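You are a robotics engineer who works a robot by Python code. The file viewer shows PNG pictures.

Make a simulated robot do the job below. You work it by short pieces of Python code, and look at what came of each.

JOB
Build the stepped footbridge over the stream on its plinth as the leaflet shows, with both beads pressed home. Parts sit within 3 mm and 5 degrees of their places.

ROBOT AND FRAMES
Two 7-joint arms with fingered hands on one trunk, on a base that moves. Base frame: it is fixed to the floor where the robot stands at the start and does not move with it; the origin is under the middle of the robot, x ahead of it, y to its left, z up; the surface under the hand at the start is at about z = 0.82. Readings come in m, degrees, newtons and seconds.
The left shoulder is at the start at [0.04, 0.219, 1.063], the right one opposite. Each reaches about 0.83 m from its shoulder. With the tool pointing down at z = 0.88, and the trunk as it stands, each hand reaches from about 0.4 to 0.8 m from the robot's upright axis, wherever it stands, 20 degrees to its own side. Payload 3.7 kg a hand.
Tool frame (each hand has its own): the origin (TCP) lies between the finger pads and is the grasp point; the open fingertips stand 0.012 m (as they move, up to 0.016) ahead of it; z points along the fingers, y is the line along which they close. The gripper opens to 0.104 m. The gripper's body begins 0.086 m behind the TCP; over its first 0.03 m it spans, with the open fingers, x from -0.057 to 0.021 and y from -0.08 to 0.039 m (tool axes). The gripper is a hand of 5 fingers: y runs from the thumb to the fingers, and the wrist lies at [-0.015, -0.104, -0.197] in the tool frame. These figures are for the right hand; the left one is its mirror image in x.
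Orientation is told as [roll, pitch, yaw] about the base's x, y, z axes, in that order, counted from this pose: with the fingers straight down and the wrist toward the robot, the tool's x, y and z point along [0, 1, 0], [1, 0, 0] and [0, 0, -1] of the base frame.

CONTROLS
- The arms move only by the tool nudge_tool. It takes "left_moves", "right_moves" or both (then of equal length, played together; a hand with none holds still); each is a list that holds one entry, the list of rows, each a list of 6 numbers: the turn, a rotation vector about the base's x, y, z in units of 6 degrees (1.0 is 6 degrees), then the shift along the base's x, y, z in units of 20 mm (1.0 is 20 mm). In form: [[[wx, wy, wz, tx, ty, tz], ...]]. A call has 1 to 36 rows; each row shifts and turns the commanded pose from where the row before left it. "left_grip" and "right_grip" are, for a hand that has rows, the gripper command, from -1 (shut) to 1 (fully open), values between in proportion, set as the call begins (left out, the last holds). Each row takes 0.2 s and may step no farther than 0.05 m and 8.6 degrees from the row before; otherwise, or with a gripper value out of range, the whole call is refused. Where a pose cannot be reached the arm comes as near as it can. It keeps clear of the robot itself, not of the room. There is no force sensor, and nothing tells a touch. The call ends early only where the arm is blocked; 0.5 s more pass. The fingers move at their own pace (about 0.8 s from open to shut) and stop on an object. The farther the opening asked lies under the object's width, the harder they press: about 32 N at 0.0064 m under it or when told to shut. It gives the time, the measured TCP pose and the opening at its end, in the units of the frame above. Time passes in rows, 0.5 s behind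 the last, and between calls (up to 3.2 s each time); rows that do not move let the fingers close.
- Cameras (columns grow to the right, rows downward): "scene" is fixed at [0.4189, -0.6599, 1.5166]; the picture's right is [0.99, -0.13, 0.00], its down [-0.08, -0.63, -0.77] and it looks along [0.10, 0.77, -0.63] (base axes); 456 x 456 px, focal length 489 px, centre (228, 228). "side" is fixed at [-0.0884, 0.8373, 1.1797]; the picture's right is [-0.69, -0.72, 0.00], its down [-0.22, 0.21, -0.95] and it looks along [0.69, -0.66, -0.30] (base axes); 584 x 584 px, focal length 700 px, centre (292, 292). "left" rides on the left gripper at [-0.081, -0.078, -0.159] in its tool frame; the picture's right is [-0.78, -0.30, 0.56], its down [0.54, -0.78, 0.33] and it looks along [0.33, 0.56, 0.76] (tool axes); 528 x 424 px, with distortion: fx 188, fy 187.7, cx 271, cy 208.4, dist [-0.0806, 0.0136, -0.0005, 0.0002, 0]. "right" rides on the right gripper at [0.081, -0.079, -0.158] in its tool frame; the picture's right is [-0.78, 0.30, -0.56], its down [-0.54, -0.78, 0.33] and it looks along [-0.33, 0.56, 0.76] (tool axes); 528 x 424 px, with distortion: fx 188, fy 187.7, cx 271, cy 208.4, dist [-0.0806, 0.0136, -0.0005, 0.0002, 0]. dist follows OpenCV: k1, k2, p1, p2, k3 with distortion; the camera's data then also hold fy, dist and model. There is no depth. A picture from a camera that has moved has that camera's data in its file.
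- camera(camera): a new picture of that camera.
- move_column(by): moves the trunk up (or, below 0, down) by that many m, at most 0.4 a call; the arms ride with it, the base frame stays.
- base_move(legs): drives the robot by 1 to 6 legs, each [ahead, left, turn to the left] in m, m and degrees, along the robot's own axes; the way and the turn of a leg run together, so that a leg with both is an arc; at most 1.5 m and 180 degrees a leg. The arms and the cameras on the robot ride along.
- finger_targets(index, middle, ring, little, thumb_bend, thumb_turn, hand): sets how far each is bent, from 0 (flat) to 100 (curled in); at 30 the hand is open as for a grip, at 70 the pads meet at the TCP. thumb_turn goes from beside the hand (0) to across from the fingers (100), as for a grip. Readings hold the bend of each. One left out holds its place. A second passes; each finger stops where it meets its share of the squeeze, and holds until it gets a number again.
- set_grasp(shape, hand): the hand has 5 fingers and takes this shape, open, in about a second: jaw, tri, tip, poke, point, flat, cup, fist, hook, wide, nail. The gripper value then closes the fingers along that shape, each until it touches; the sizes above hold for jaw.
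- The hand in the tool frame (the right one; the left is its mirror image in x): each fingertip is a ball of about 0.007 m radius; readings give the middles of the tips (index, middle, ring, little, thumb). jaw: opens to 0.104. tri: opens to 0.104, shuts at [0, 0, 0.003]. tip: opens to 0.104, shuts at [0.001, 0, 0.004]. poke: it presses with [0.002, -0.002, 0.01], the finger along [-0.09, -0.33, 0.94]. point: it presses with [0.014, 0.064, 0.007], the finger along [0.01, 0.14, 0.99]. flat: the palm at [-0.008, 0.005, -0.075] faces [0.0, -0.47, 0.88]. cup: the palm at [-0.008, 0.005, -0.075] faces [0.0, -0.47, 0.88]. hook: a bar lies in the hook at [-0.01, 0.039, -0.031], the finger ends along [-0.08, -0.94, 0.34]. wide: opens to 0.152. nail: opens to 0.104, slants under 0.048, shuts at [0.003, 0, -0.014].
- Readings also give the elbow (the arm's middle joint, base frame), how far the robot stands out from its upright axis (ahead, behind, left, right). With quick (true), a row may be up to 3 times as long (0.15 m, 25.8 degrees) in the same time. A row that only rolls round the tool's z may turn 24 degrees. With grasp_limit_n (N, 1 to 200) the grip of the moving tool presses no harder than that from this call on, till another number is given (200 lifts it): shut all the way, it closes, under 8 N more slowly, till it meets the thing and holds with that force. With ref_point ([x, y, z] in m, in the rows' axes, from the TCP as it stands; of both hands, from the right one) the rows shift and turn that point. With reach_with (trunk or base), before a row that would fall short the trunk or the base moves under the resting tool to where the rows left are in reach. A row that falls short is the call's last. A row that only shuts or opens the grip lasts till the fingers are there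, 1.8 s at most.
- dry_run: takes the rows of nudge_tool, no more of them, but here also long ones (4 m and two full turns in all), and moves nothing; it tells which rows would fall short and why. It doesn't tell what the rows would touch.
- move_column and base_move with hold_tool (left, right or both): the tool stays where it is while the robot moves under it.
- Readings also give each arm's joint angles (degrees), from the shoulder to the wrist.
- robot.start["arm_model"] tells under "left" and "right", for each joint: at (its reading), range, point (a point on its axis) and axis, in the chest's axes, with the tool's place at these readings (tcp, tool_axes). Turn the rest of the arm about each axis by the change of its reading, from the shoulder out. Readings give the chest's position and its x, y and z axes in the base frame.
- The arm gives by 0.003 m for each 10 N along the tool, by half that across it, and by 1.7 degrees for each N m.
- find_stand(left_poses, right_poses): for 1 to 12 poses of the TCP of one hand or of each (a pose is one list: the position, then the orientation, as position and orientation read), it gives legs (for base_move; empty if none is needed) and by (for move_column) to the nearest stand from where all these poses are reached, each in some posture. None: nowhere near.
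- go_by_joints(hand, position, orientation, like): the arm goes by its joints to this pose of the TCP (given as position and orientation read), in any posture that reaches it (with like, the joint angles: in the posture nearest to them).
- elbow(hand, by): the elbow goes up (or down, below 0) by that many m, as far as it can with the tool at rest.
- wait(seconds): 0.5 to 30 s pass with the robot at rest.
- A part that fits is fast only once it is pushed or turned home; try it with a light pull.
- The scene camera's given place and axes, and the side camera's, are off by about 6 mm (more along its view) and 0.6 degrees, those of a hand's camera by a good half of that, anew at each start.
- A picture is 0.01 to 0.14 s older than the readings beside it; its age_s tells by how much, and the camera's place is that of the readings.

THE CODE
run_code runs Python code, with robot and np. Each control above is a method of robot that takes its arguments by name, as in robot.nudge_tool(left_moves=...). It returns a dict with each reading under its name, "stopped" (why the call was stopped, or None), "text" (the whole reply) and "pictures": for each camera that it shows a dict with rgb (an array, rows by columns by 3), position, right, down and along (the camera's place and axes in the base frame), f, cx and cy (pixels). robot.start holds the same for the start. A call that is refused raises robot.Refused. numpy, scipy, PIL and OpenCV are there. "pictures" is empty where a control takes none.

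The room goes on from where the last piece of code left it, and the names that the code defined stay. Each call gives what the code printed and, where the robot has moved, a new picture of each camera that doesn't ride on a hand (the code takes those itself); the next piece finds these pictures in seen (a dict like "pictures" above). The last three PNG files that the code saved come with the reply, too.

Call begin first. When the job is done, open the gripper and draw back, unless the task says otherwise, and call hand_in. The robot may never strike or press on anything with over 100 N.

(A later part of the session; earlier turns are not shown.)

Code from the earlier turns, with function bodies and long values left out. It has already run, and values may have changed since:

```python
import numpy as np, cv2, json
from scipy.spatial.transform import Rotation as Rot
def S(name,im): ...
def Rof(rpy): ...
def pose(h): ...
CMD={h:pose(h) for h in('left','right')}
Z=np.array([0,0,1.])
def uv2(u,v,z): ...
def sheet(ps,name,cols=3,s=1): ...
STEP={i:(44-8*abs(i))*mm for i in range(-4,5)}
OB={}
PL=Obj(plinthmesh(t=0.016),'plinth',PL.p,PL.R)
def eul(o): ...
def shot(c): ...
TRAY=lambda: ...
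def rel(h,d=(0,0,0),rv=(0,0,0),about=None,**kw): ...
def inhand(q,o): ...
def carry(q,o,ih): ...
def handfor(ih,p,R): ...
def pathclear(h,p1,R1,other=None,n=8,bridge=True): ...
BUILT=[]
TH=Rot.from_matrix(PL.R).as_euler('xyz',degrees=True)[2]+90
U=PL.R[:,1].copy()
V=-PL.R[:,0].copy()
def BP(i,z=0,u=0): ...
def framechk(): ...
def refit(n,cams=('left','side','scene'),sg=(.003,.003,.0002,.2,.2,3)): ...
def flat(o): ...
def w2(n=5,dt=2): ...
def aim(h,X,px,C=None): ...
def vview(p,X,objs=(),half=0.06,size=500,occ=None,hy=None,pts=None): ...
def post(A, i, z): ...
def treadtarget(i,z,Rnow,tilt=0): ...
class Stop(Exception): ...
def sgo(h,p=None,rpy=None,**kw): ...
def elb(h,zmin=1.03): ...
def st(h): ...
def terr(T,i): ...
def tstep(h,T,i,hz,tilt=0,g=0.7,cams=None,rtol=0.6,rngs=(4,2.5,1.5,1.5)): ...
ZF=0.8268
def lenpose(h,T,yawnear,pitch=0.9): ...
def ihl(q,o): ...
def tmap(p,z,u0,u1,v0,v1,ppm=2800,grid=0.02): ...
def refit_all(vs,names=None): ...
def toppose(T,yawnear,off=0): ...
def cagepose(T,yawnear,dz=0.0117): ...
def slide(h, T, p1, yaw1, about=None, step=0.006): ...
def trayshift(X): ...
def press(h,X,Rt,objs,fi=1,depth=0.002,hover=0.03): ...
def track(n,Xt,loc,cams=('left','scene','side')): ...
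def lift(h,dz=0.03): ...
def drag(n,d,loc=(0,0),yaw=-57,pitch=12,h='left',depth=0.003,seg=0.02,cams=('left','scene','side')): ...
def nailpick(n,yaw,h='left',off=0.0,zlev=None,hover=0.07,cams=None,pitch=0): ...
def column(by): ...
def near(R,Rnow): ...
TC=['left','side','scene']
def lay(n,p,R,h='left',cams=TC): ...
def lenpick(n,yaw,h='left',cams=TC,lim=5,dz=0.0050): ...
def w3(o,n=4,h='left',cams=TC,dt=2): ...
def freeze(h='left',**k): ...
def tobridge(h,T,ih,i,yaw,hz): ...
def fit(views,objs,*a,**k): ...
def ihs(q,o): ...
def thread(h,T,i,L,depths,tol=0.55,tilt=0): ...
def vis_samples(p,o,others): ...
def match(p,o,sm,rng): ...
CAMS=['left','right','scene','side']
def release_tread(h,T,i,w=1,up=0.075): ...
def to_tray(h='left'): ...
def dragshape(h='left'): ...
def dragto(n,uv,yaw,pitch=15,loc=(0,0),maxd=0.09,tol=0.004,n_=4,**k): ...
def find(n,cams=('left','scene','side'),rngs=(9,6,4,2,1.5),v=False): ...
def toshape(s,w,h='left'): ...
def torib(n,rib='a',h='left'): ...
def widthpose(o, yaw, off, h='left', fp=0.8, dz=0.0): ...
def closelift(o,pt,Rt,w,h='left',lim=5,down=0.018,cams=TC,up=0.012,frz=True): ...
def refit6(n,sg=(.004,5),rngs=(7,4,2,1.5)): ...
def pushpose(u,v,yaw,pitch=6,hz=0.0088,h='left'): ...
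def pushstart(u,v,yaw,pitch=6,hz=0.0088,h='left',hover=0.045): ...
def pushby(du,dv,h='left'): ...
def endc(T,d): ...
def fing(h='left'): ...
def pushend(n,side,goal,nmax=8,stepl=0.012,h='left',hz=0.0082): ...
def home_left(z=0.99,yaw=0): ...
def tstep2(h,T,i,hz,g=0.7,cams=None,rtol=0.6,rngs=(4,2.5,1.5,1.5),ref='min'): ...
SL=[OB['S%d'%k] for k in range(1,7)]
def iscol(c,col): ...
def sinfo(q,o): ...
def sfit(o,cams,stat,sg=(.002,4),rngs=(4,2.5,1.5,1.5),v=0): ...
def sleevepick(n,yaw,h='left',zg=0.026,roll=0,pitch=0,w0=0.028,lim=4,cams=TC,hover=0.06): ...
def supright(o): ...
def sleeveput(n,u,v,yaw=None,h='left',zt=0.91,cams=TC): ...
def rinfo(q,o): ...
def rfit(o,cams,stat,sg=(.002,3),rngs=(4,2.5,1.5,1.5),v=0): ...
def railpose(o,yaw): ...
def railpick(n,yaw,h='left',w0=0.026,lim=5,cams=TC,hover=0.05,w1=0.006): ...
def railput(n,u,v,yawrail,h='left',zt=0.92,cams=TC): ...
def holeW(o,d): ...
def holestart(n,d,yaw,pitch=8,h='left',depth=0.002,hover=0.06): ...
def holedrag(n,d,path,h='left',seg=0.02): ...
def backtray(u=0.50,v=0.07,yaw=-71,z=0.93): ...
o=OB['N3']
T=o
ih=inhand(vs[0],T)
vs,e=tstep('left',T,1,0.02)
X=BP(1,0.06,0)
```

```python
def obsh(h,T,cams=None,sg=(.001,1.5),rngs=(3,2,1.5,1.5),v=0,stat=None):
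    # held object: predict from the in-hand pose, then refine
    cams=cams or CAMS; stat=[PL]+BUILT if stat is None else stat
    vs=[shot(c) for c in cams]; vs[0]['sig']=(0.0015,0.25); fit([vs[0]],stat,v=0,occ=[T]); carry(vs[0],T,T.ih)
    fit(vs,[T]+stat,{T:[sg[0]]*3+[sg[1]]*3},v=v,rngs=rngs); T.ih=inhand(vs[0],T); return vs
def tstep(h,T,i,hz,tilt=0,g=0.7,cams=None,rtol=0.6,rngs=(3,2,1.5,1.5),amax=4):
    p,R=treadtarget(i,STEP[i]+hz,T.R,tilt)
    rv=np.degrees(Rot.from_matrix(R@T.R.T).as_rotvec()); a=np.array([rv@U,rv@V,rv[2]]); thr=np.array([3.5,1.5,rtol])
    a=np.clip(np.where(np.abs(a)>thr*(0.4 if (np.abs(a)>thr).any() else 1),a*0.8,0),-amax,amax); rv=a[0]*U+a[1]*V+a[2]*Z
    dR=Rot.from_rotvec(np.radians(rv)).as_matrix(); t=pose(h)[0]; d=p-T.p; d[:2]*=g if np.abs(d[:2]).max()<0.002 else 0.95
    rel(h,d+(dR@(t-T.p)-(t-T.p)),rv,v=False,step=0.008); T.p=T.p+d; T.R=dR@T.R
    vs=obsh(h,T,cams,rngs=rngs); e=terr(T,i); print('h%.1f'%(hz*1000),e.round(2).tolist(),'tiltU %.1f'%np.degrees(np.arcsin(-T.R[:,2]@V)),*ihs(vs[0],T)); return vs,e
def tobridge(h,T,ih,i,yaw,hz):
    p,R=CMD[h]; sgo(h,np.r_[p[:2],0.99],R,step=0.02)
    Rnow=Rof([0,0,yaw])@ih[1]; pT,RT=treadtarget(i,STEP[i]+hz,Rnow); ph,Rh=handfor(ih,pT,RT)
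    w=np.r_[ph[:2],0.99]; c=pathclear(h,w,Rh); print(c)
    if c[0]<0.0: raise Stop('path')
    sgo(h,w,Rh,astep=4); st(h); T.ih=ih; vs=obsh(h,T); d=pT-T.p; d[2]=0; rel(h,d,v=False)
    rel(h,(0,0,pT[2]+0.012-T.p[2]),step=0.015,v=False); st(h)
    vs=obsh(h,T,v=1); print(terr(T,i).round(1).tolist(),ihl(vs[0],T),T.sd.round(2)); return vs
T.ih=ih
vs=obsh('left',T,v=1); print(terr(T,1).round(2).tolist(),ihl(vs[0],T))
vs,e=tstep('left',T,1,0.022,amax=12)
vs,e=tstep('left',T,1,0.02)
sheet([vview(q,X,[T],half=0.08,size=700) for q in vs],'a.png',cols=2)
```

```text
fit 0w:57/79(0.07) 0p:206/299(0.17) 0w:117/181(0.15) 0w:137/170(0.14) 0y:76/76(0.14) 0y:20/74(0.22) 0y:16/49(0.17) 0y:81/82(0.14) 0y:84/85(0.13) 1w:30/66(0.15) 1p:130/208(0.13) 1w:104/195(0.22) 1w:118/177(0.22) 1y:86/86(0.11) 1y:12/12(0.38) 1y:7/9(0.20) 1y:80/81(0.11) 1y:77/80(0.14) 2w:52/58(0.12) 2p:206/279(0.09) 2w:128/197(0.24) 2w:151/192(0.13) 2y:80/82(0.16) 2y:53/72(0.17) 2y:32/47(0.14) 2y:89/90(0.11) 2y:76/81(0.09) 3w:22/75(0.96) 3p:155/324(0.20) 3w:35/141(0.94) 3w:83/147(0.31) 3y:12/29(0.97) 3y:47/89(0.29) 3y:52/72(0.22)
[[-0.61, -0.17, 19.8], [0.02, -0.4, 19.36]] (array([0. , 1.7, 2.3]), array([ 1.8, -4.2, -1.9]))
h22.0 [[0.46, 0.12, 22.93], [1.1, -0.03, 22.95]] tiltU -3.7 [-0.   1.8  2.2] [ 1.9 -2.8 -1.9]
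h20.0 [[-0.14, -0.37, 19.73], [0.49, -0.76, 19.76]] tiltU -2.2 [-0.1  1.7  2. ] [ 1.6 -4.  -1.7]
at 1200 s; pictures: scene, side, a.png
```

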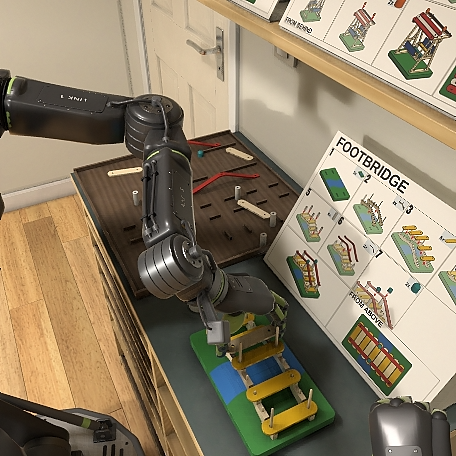

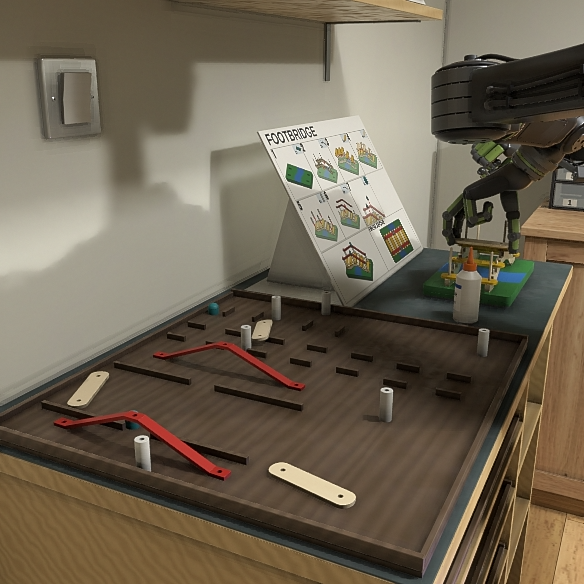

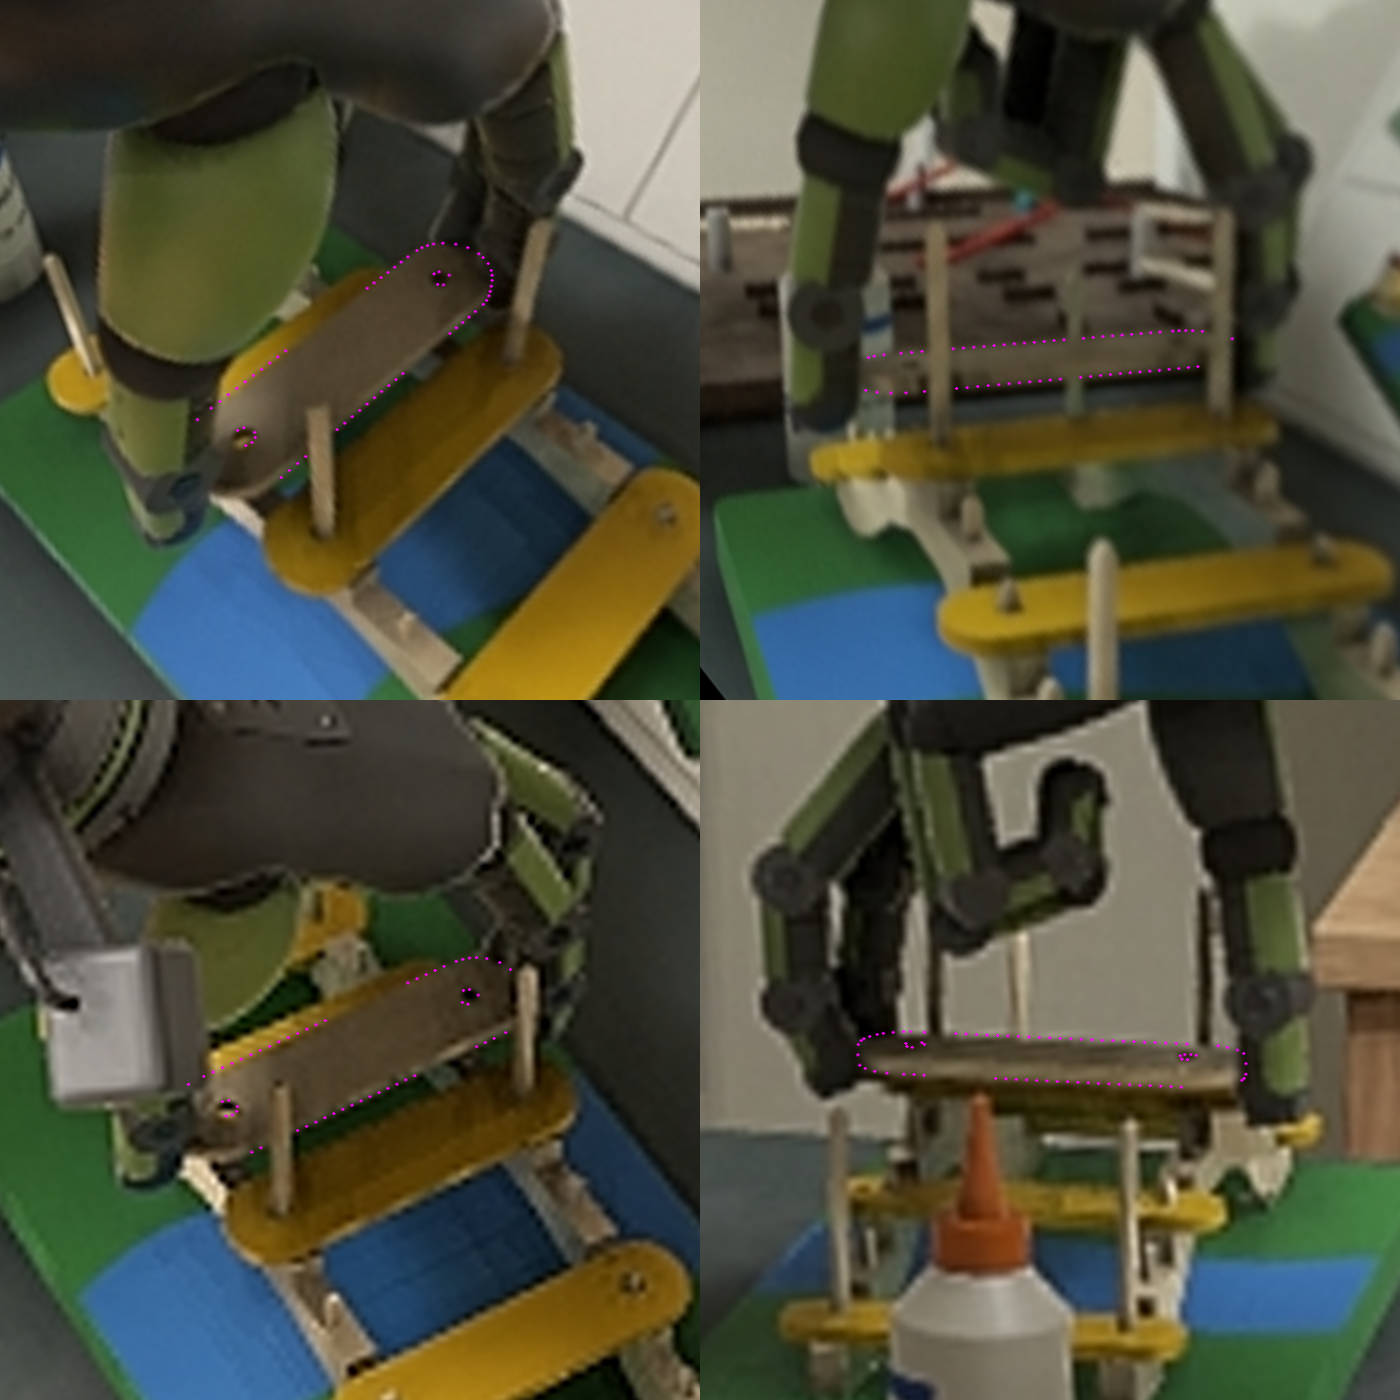

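```python
CAMS=['left','right','scene']
vs,e=thread('left',T,1,0.009,(0.001,0.004,0.0068),tol=0.65)
X=BP(1,0.05,0)
sheet([vview(q,X,[T],half=0.07,size=650) for q in vs],'a.png',cols=3)
```

```text
h15.0 [[-0.39, 0.22, 14.52], [0.23, -0.37, 14.77]] tiltU -2.1 [-0.1  1.5  2.1] [ 1.3 -4.1 -1.5]
h11.0 [[-0.82, -0.35, 11.69], [-0.22, -0.79, 11.48]] tiltU -3.0 [-0.2  1.2  1.6] [ 1.4 -4.9 -1.6]
h11.0 [[-0.8, -0.4, 12.22], [-0.2, -0.28, 11.75]] tiltU -4.3 [-0.4  0.9  1.3] [ 1.8 -6.2 -2.1]
h11.0 [[-0.59, 0.69, 9.59], [0.01, -0.18, 10.24]] tiltU 2.0 [-0.1  1.4  1.9] [ 1.  -3.3 -1.3]
h11.0 [[0.4, 0.75, 10.65], [0.99, 0.98, 11.18]] tiltU 1.2 [-0.1  1.3  1.8] [ 1.1 -2.7 -1.5]
h11.0 [[-0.39, 0.37, 11.37], [0.2, 0.8, 11.68]] tiltU 1.0 [0.1 1.5 2.1] [ 1.3 -2.9 -1.6]
h11.0 [[-0.37, -0.31, 10.85], [0.23, -0.2, 11.48]] tiltU 1.7 [-0.   1.4  2. ] [ 1.1 -2.2 -1.3]
h8.0 [[-0.03, -0.05, 8.07], [0.56, 0.06, 8.54]] tiltU 1.9 [-0.   1.5  2.1] [ 1.2 -2.  -1.3]
h5.0 [[0.26, -0.34, 5.35], [0.84, 0.08, 5.58]] tiltU 1.6 [-0.1  1.5  1.7] [ 1.5 -2.2 -1.6]
h2.2 [[-0.57, -0.53, 2.35], [-0.0, -0.38, 2.49]] tiltU 1.9 [-0.3  1.5  1.6] [ 1.3 -2.  -1.4]
at 1205 s; pictures: scene, side, a.png
```

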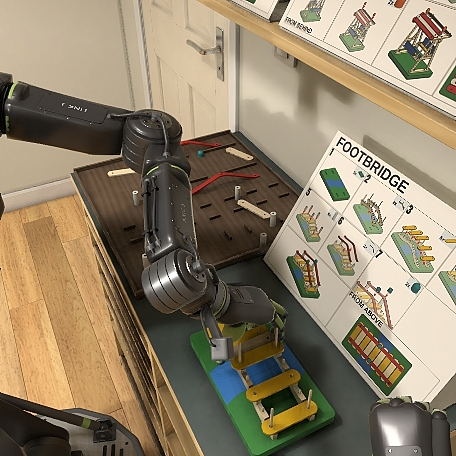

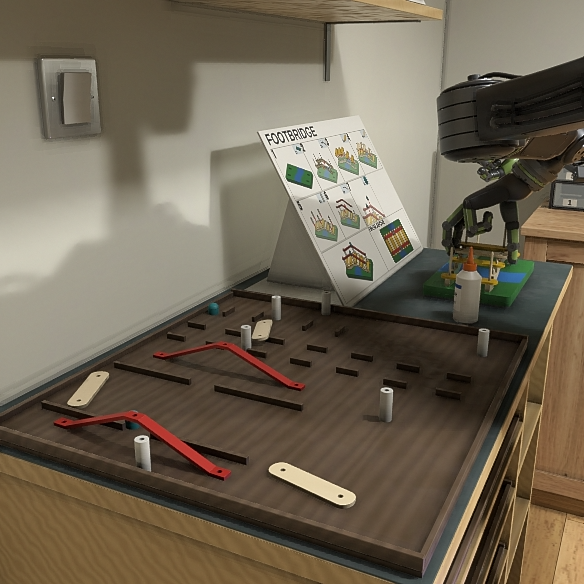

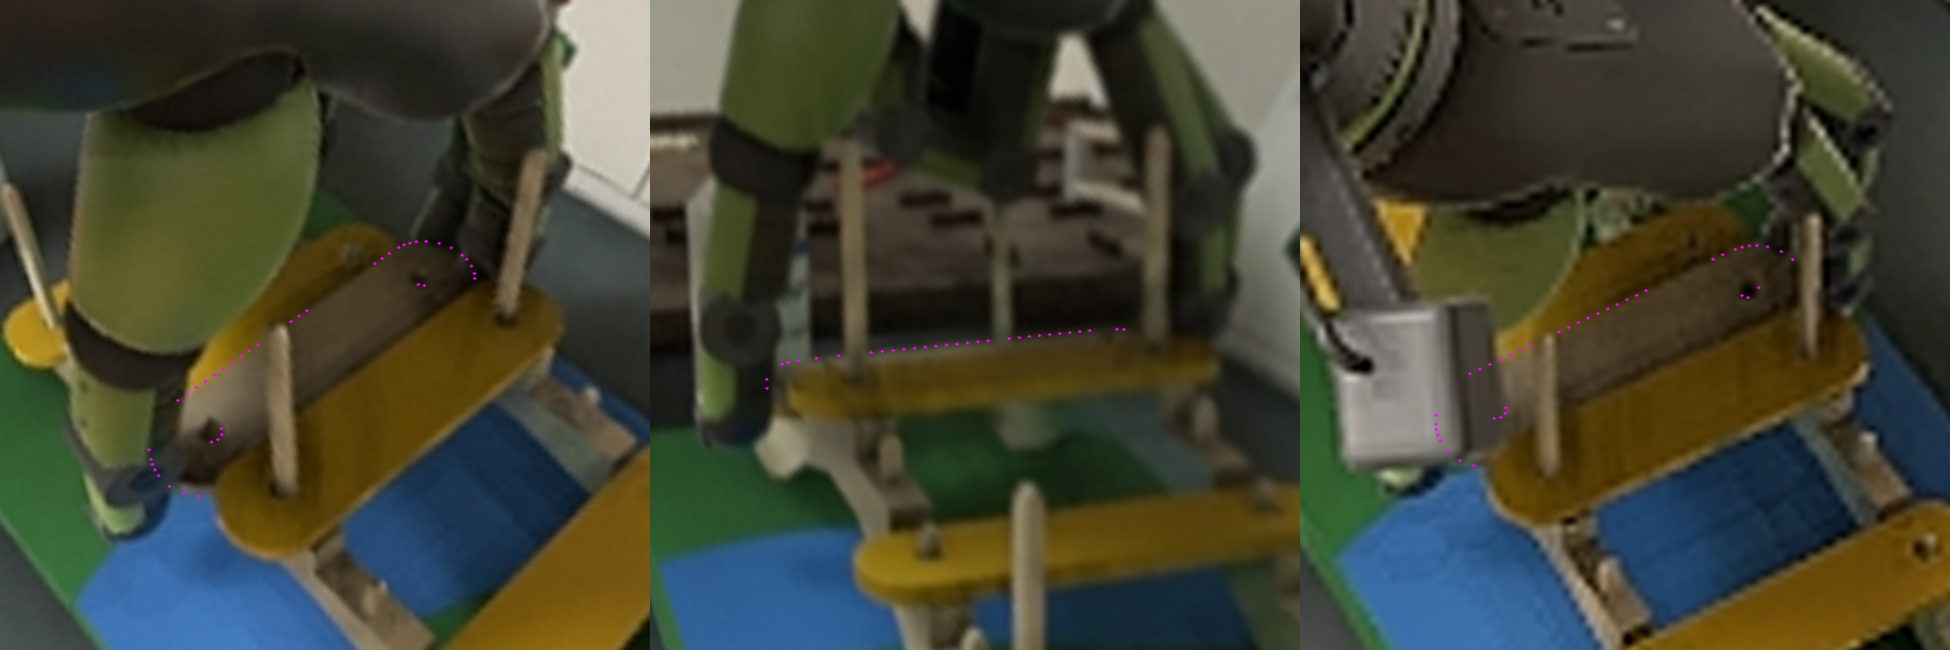

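```python
vs=release_tread('left',T,1,w=1,up=0.085)
sheet([vview(q,X,[T],half=0.07,size=650) for q in vs],'a.png',cols=3)
```

```text
seated [[-0.34, -0.32, 0.08], [0.22, -0.23, 0.12]] tilt 0.1
at 1214 s; pictures: scene, side, a.png
```

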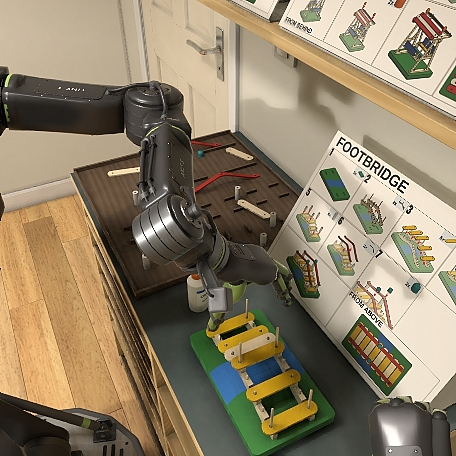

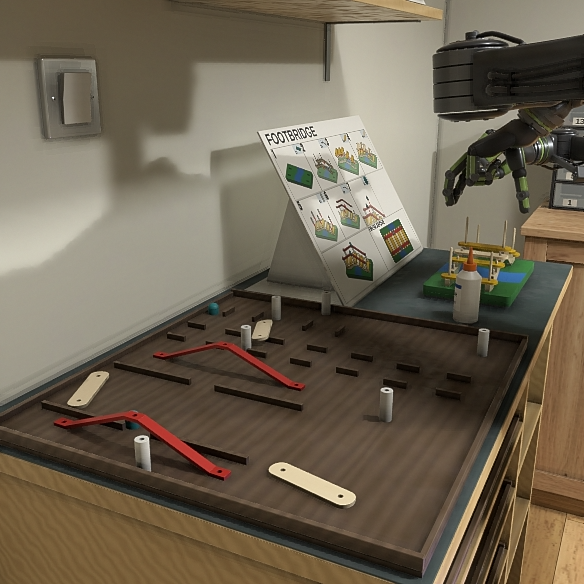

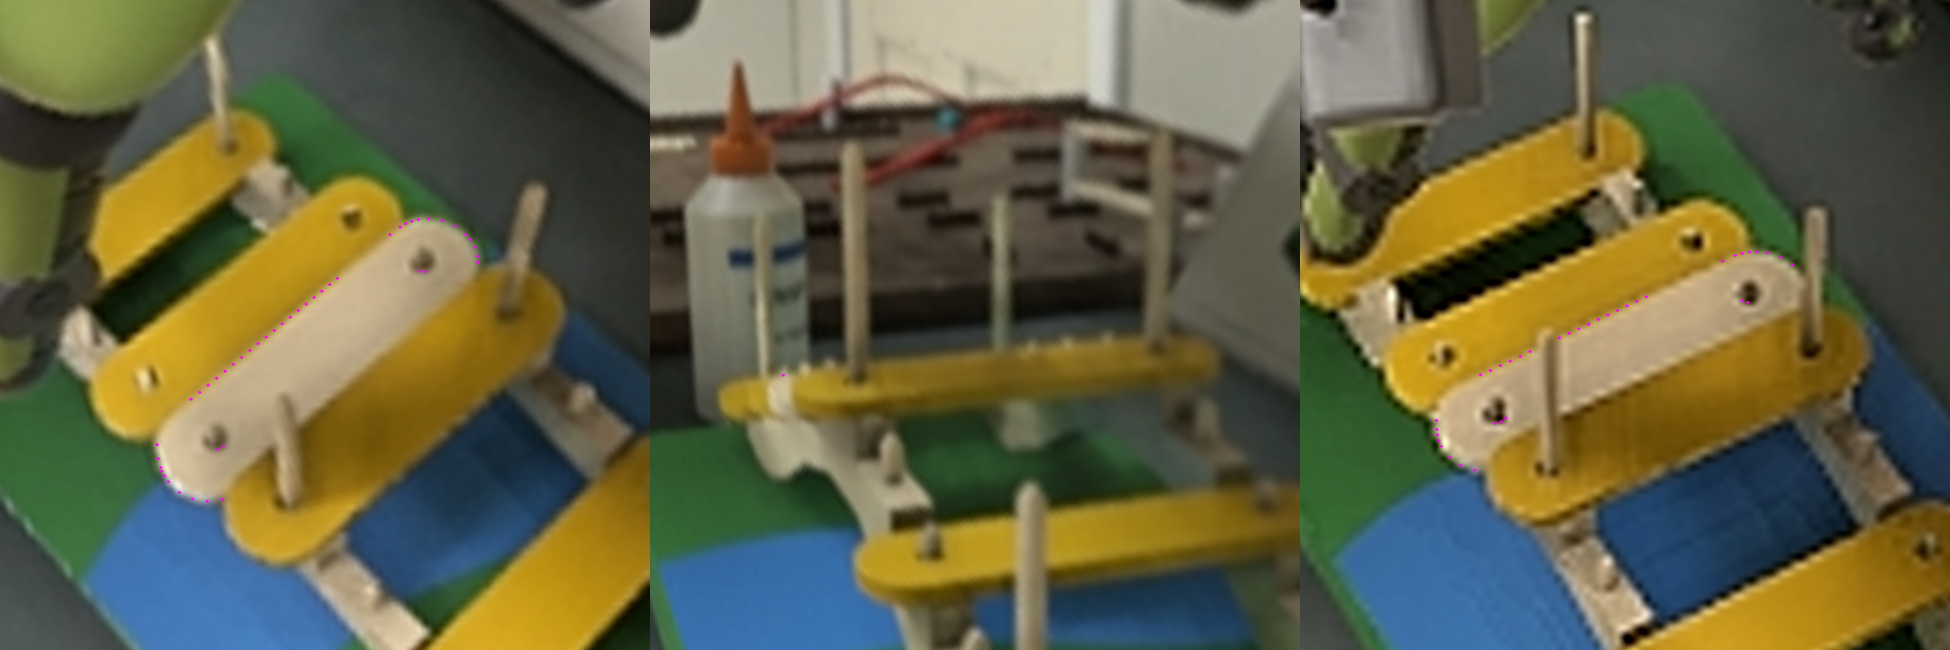

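```python
backtray(0.47,0.22,yaw=-50,z=0.94)
toshape('tip',0.104)
vs=[shot(c) for c in TC]
R1,R2=OB['R1'],OB['R2']
fr={OB[n]:[.003,.003,.00001,.001,.001,2] for n in('N1','N4','R2','R1')}; fr.update({OB[n]:[.002,.002,.00001,.001,.001,.001] for n in('S6','S4')})
fit(vs,TRAY()+SL+[R1,R2],fr,v=1)
for n in('N1','N4','R2','R1','S6','S4'): print(n,round(OB[n].p@U,4),round(OB[n].p@V,4),eul(OB[n]))
TRAY=lambda: [o for n,o in OB.items() if n[0] in 'NYSR' and not getattr(o,'gone',False)]
S('a.png',tmap(vs[1],ZF,0.30,0.78,0.12,0.42,ppm=2500))
S('b.png',tmap(vs[0],ZF,0.30,0.78,0.12,0.42,ppm=2500))
```

```text
left [0.369 0.356 0.946] elbow [0.027, 0.433, 1.1946] q [84.9, 102.2, -95.4, 103.1, 121.9, -58.1, -61.9] clear (np.float64(0.066), 'tray')
 fit 0w:53/98(0.18) 0w:49/97(0.20) 0w:96/96(0.14) 0w:12/52(0.29) 0w:41/52(0.11) 0w:48/53(0.16) 0w:49/52(0.09) 0w:48/51(0.07) 0w:53/53(0.11) 0r:65/209(0.23) 0r:205/209(0.13) 1w:92/98(0.09) 1w:90/92(0.15) 1w:65/98(0.07) 1w:36/45(0.12) 1w:47/53(0.19) 1w:26/52(0.20) 1w:45/52(0.16) 1w:50/52(0.14) 1w:42/53(0.21) 1r:171/209(0.24) 1r:179/209(0.21) 2w:98/98(0.20) 2w:92/92(0.10) 2w:96/96(0.25) 2w:48/50(0.18) 2w:49/53(0.19) 2w:49/53(0.17) 2w:54/54(0.24) 2w:54/54(0.10) 2w:20/38(1.30) 2r:166/209(0.14) 2r:148/209(0.18)
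N1 0.7232 0.2774 [ -0.    0.  132.2]
N4 0.4168 0.3332 [  -0.     0.  -172.9]
R2 0.594 0.3527 [   0.     0.  -162.2]
R1 0.6137 0.1613 [  -0.   -0. -161.]
S6 0.5619 0.3824 [0. 0. 0.]
S4 0.4005 0.1862 [ 0. -0.  0.]
at 1225 s; pictures: scene, side, a.png, b.png
```

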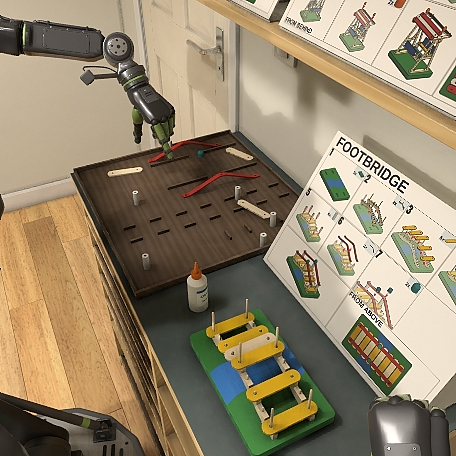

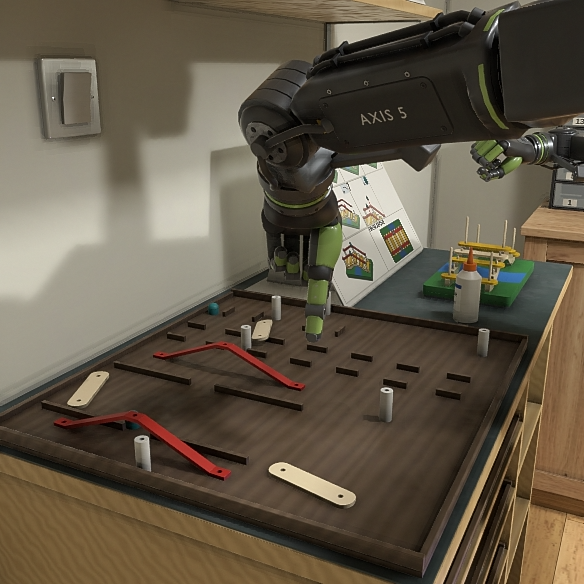

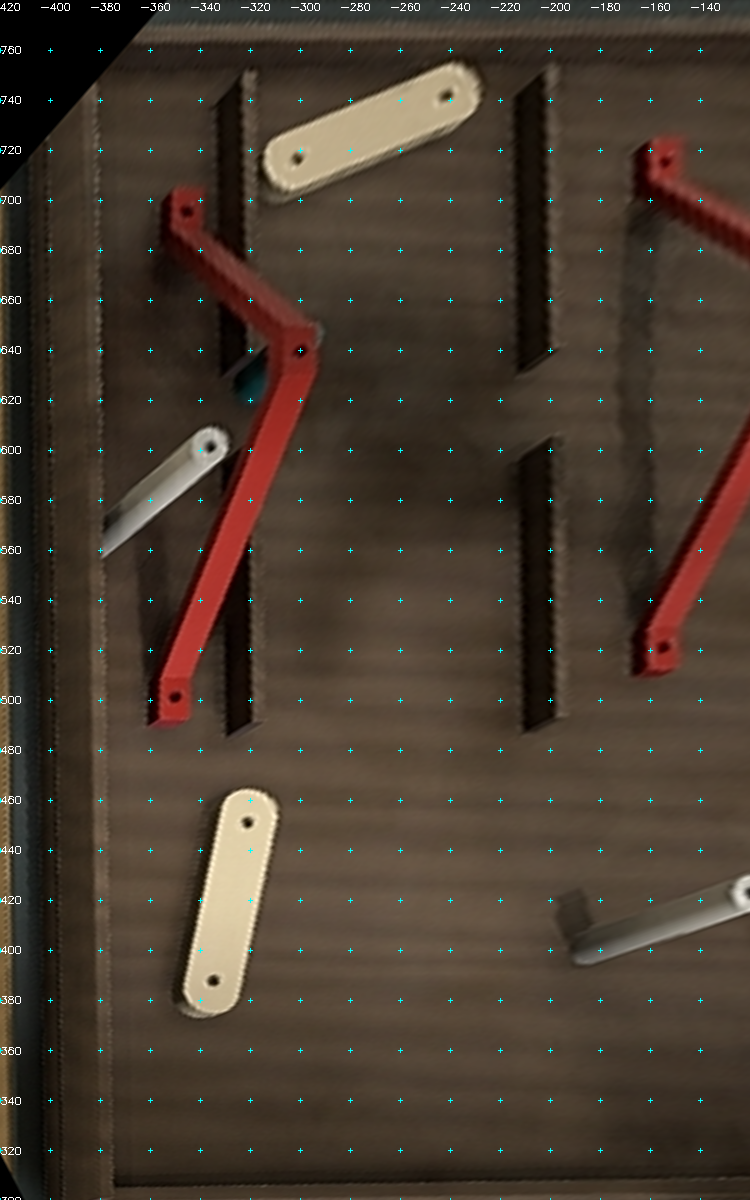

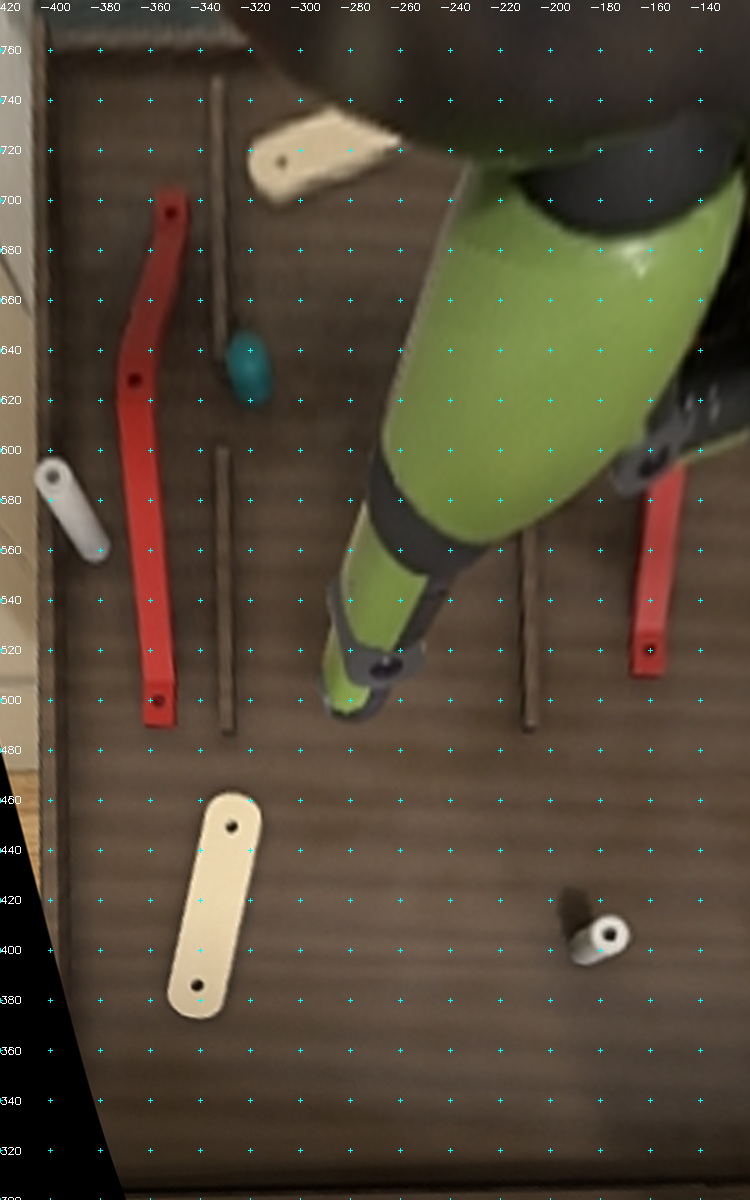

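```python
o=OB['N4']; nrm=o.R[:,1]*np.sign(o.R[:,1]@V); s=o.p+0.024*nrm
pushstart(s@U,s@V,-71,pitch=8); st('left')
rel('left',-nrm*0.026,step=0.005,v=False); o.p=o.p-0.019*nrm; lift('left',0.06); vs=find('N4',v=True)
sheet([vview(q,o.p,[o],half=0.08,size=640) for q in vs],'a.png',cols=3)
```

```text
servo 2 err mm [0.13 0.66 0.34] deg [-0.04  0.14  0.07] sd [0.2  0.21 0.41]
  servo 1 err mm [-0.04  0.33  0.78] deg [-0.14  0.21  0.08] sd [0.2  0.22 0.39]
left [0.264 0.531 0.844] elbow [0.0532, 0.4347, 1.188] q [82.4, 96.7, -114.1, 64.4, 134.6, -73.5, -118.7] clear (np.float64(-0.026), 'tray')
N4 uv 0.4129 0.3153 [  -0.     0.  -171.2]
at 1241 s; pictures: scene, side, a.png
```

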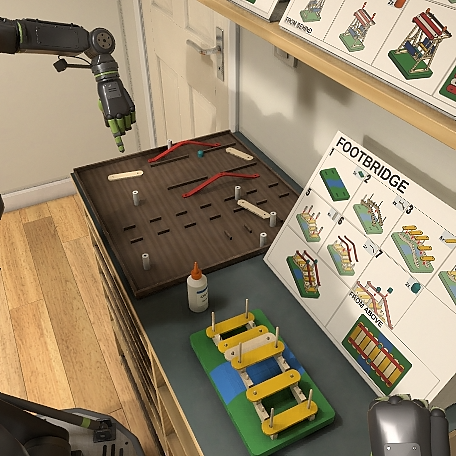

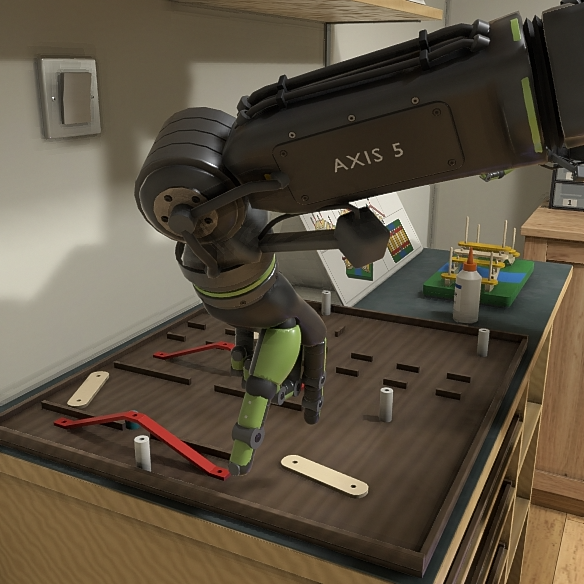

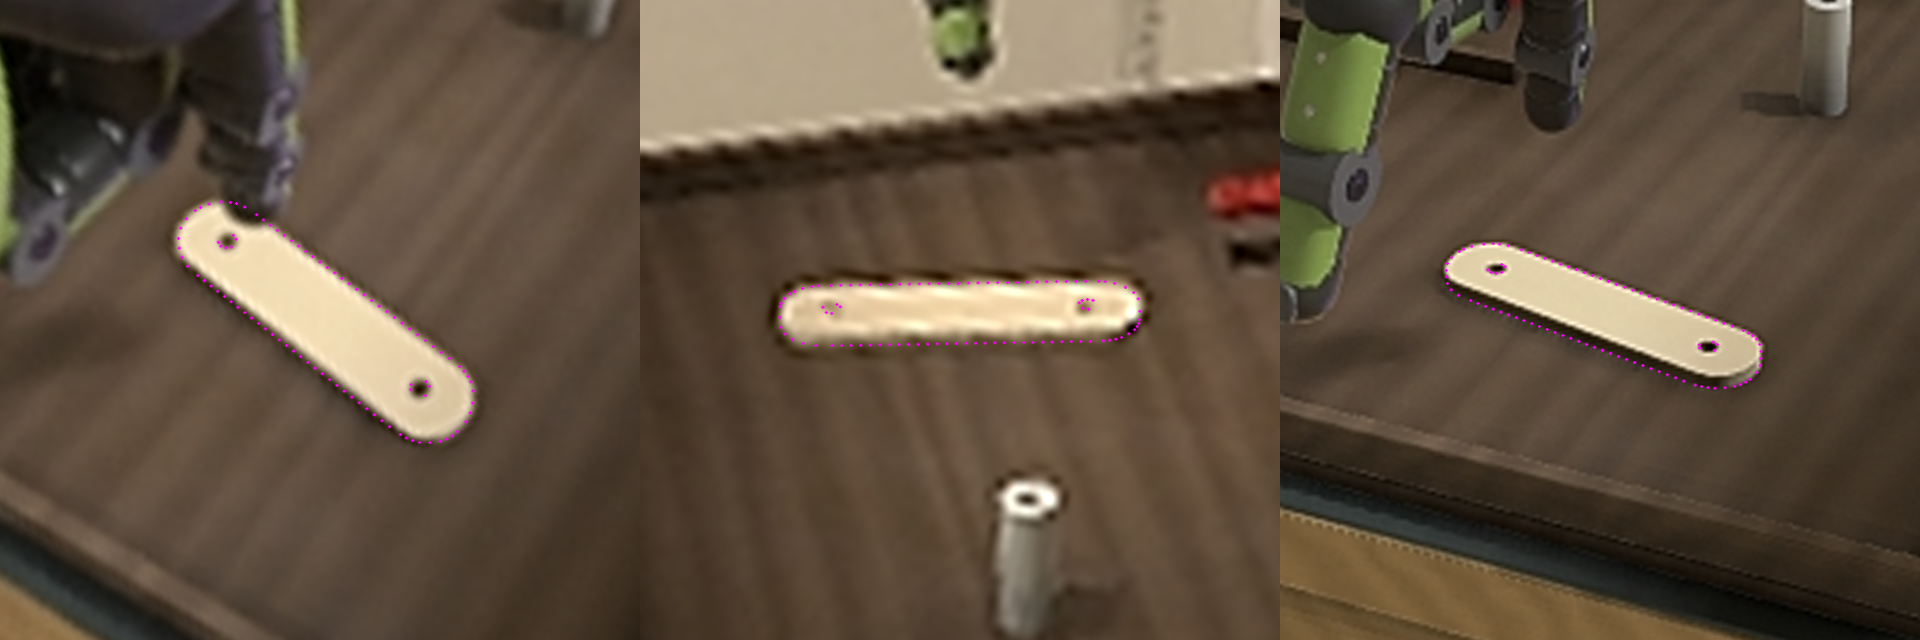

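```python
toshape('nail',0.032)
vs=nailpick('N4',-80)
assert o.p[2]-ZF>0.008
vs=torib('N4','a'); st('left')
sheet([vview(q,o.p,[o],half=0.07,size=640) for q in vs],'a.png',cols=3)
```

```text
servo 1 err mm [0.9  1.04 0.03] deg [-0.11  0.05  0.26] sd [0.09 0.07 0.13]
  servo 2 err mm [-0.18 -0.12 -0.18] deg [-0.08  0.1   0.29] sd [0.09 0.07 0.12]
  down [-0.1 -0.  -1.2]
  w 0.0212
   (array([-2.4, -1.3, -7.5]), array([ 0.3,  0.2, -0.7]))
  lifted w 0.0163 0.0174 (array([-2.6, -1.6, -4.7]), array([-0.4,  3.6, -0.1])) z 12.6
  laid (array([-0.25, -1.9 , -0.16]), array([ 0.26, -0.12, -0.11]))
left [0.426 0.232 0.878] elbow [0.1341, 0.4289, 1.1705] q [69.8, 81.6, -94.8, 129.8, 35.0, -62.5, 86.1] clear (np.float64(-0.003), 'tray')
at 1268 s; pictures: scene, side, a.png
```

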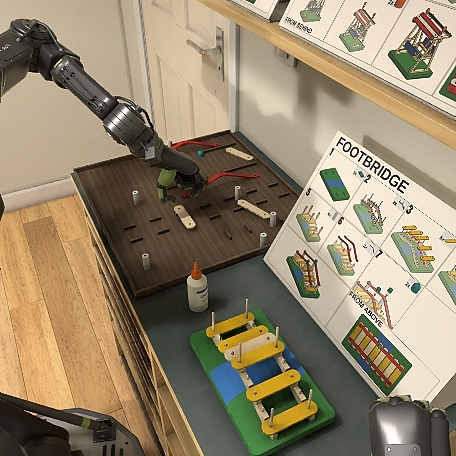

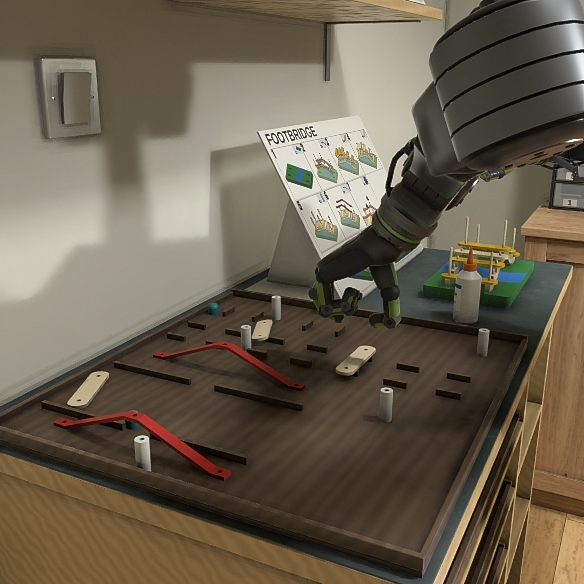

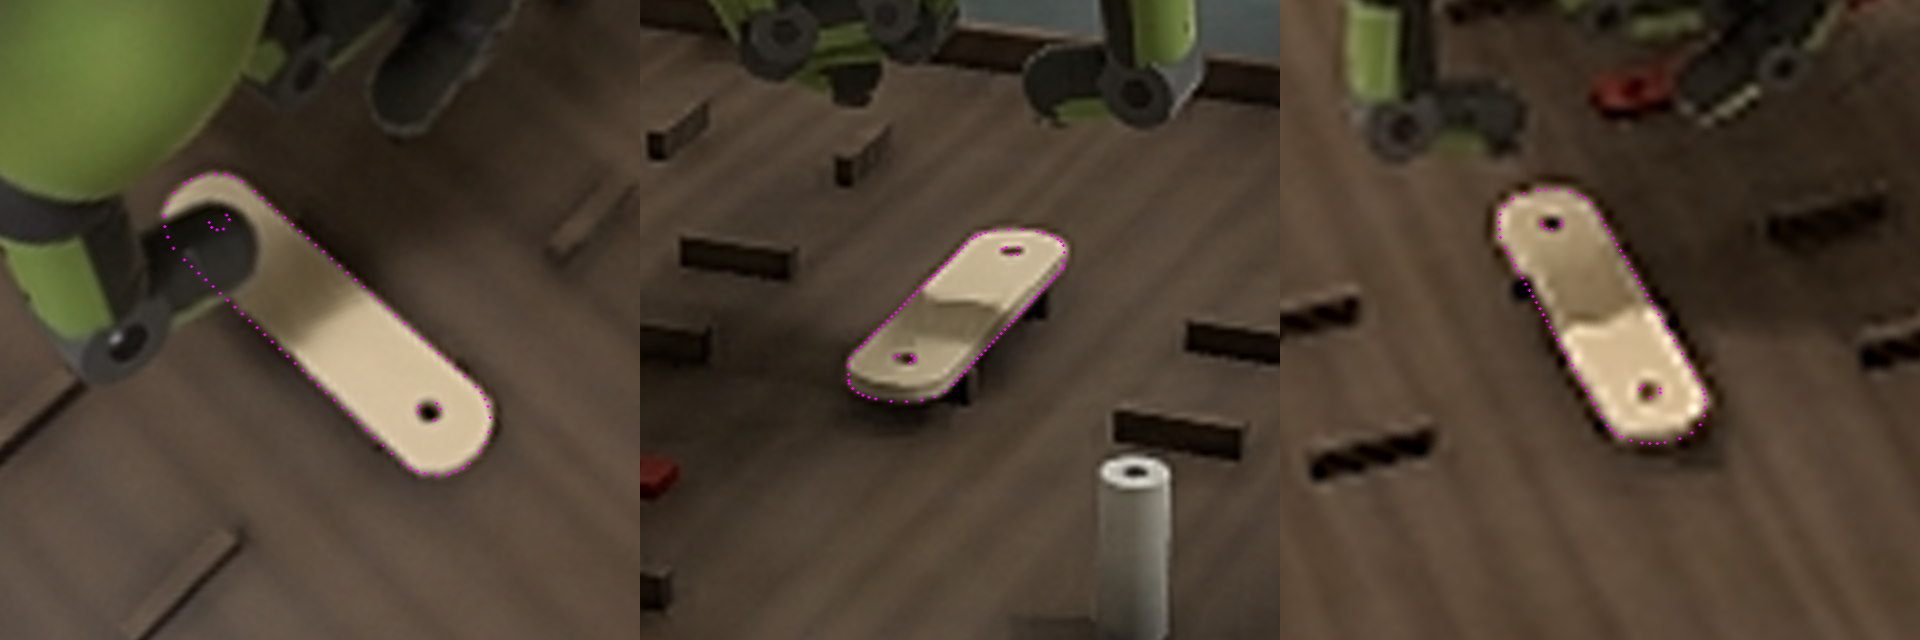

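```python
lift('left',0.05); toshape('tip',0.104)
o=OB['N1']; nrm=o.R[:,1]*np.sign(o.R[:,1]@U); s=o.p+0.0190*nrm; print(s@U,s@V)
pt,Rt=pushpose(s@U,s@V,TH,3); print(pathclear('left',pt+0.07*Z,Rt,bridge=False))
sgo('left',pt+0.07*Z,Rt); st('left'); vs=find('N1',v=True); nrm=o.R[:,1]*np.sign(o.R[:,1]@U); s=o.p+0.0190*nrm
sheet([vview(q,o.p,[o],half=0.08,size=640,pts=[uv2(0.755,v,ZF+z) for v in(0.24,0.26,0.28,0.30) for z in(0,0.013)]+[s+0.0088*Z]) for q in vs],'a.png',cols=3)
```

```text
0.740683282039027 0.28484212266216413
(np.float64(0.026064782250382036), 'wall')
left [0.549 0.489 0.915] elbow [0.1717, 0.4223, 1.1726] q [74.4, 75.5, -84.5, 69.1, 80.9, -46.3, 16.9] clear (np.float64(0.028), 'wall')
N1 uv 0.7233 0.2774 [ -0.    0.  132.1]
at 1274 s; pictures: scene, side, a.png
```

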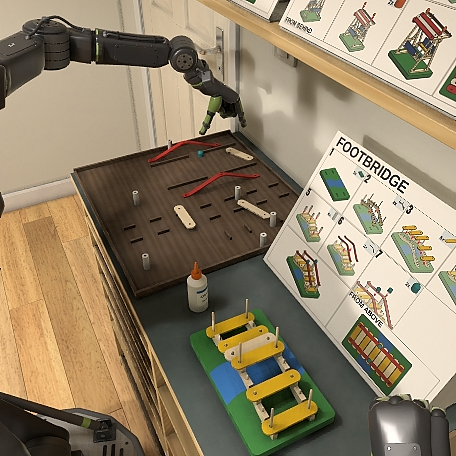

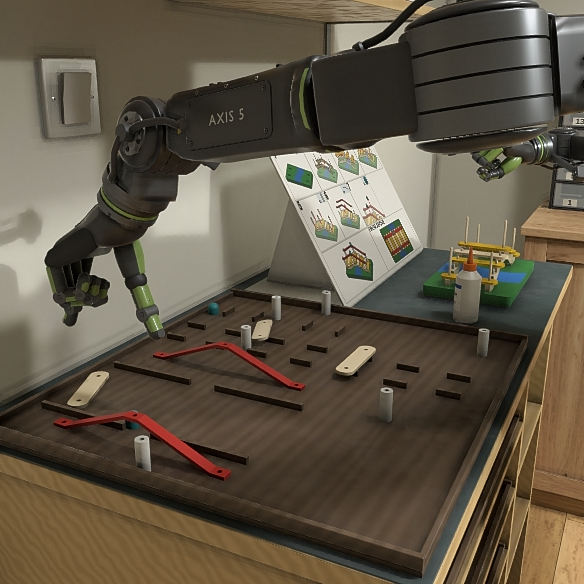

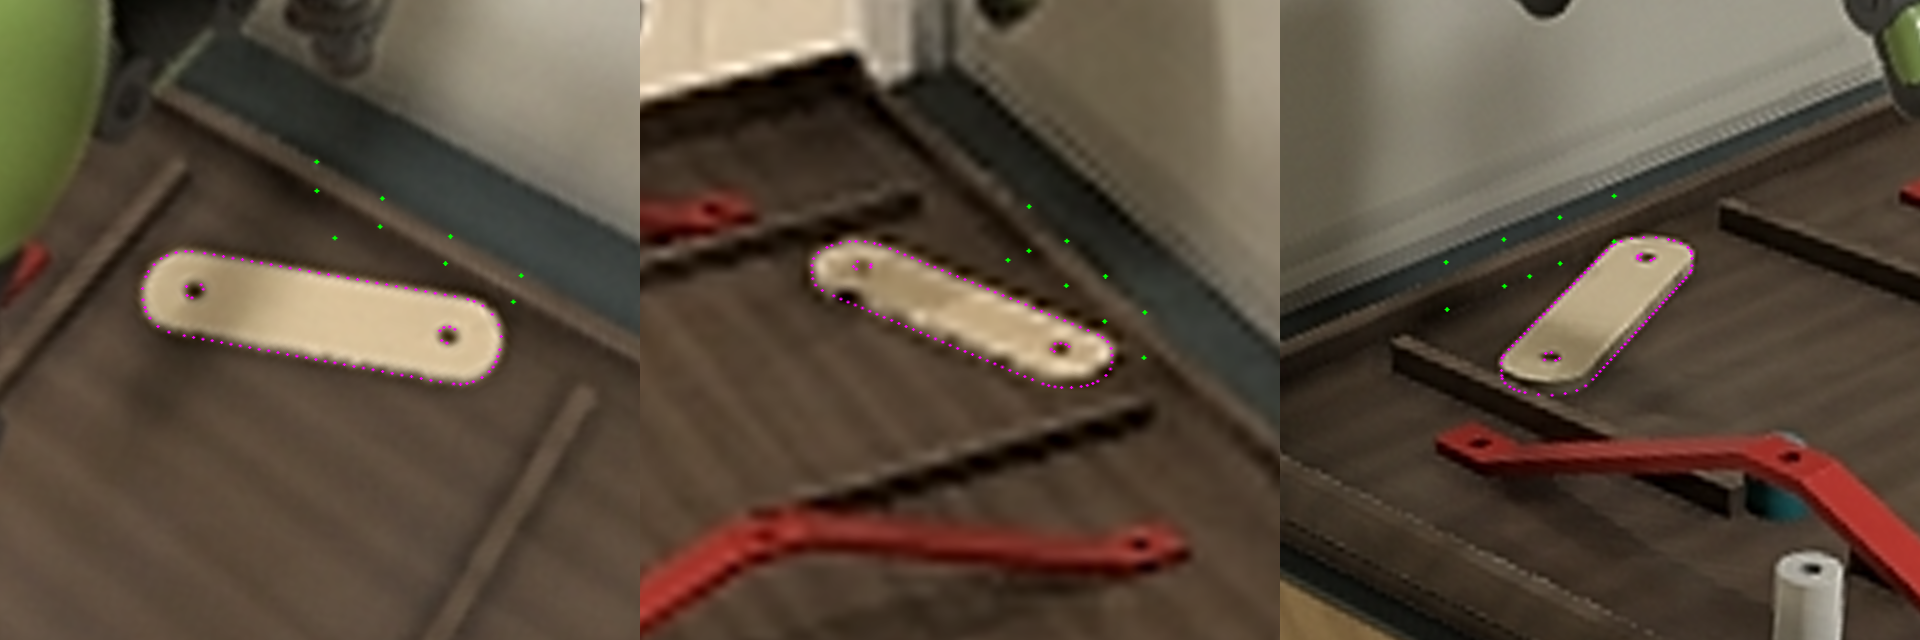

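```python
sheet([tmap(q,ZF+z,0.72,0.79,0.24,0.34,ppm=5500,grid=0.01) for z in(0,0.008,0.012) for q in vs],'a.png',cols=3)
```

```text
at 1274 s; pictures: a.png
```

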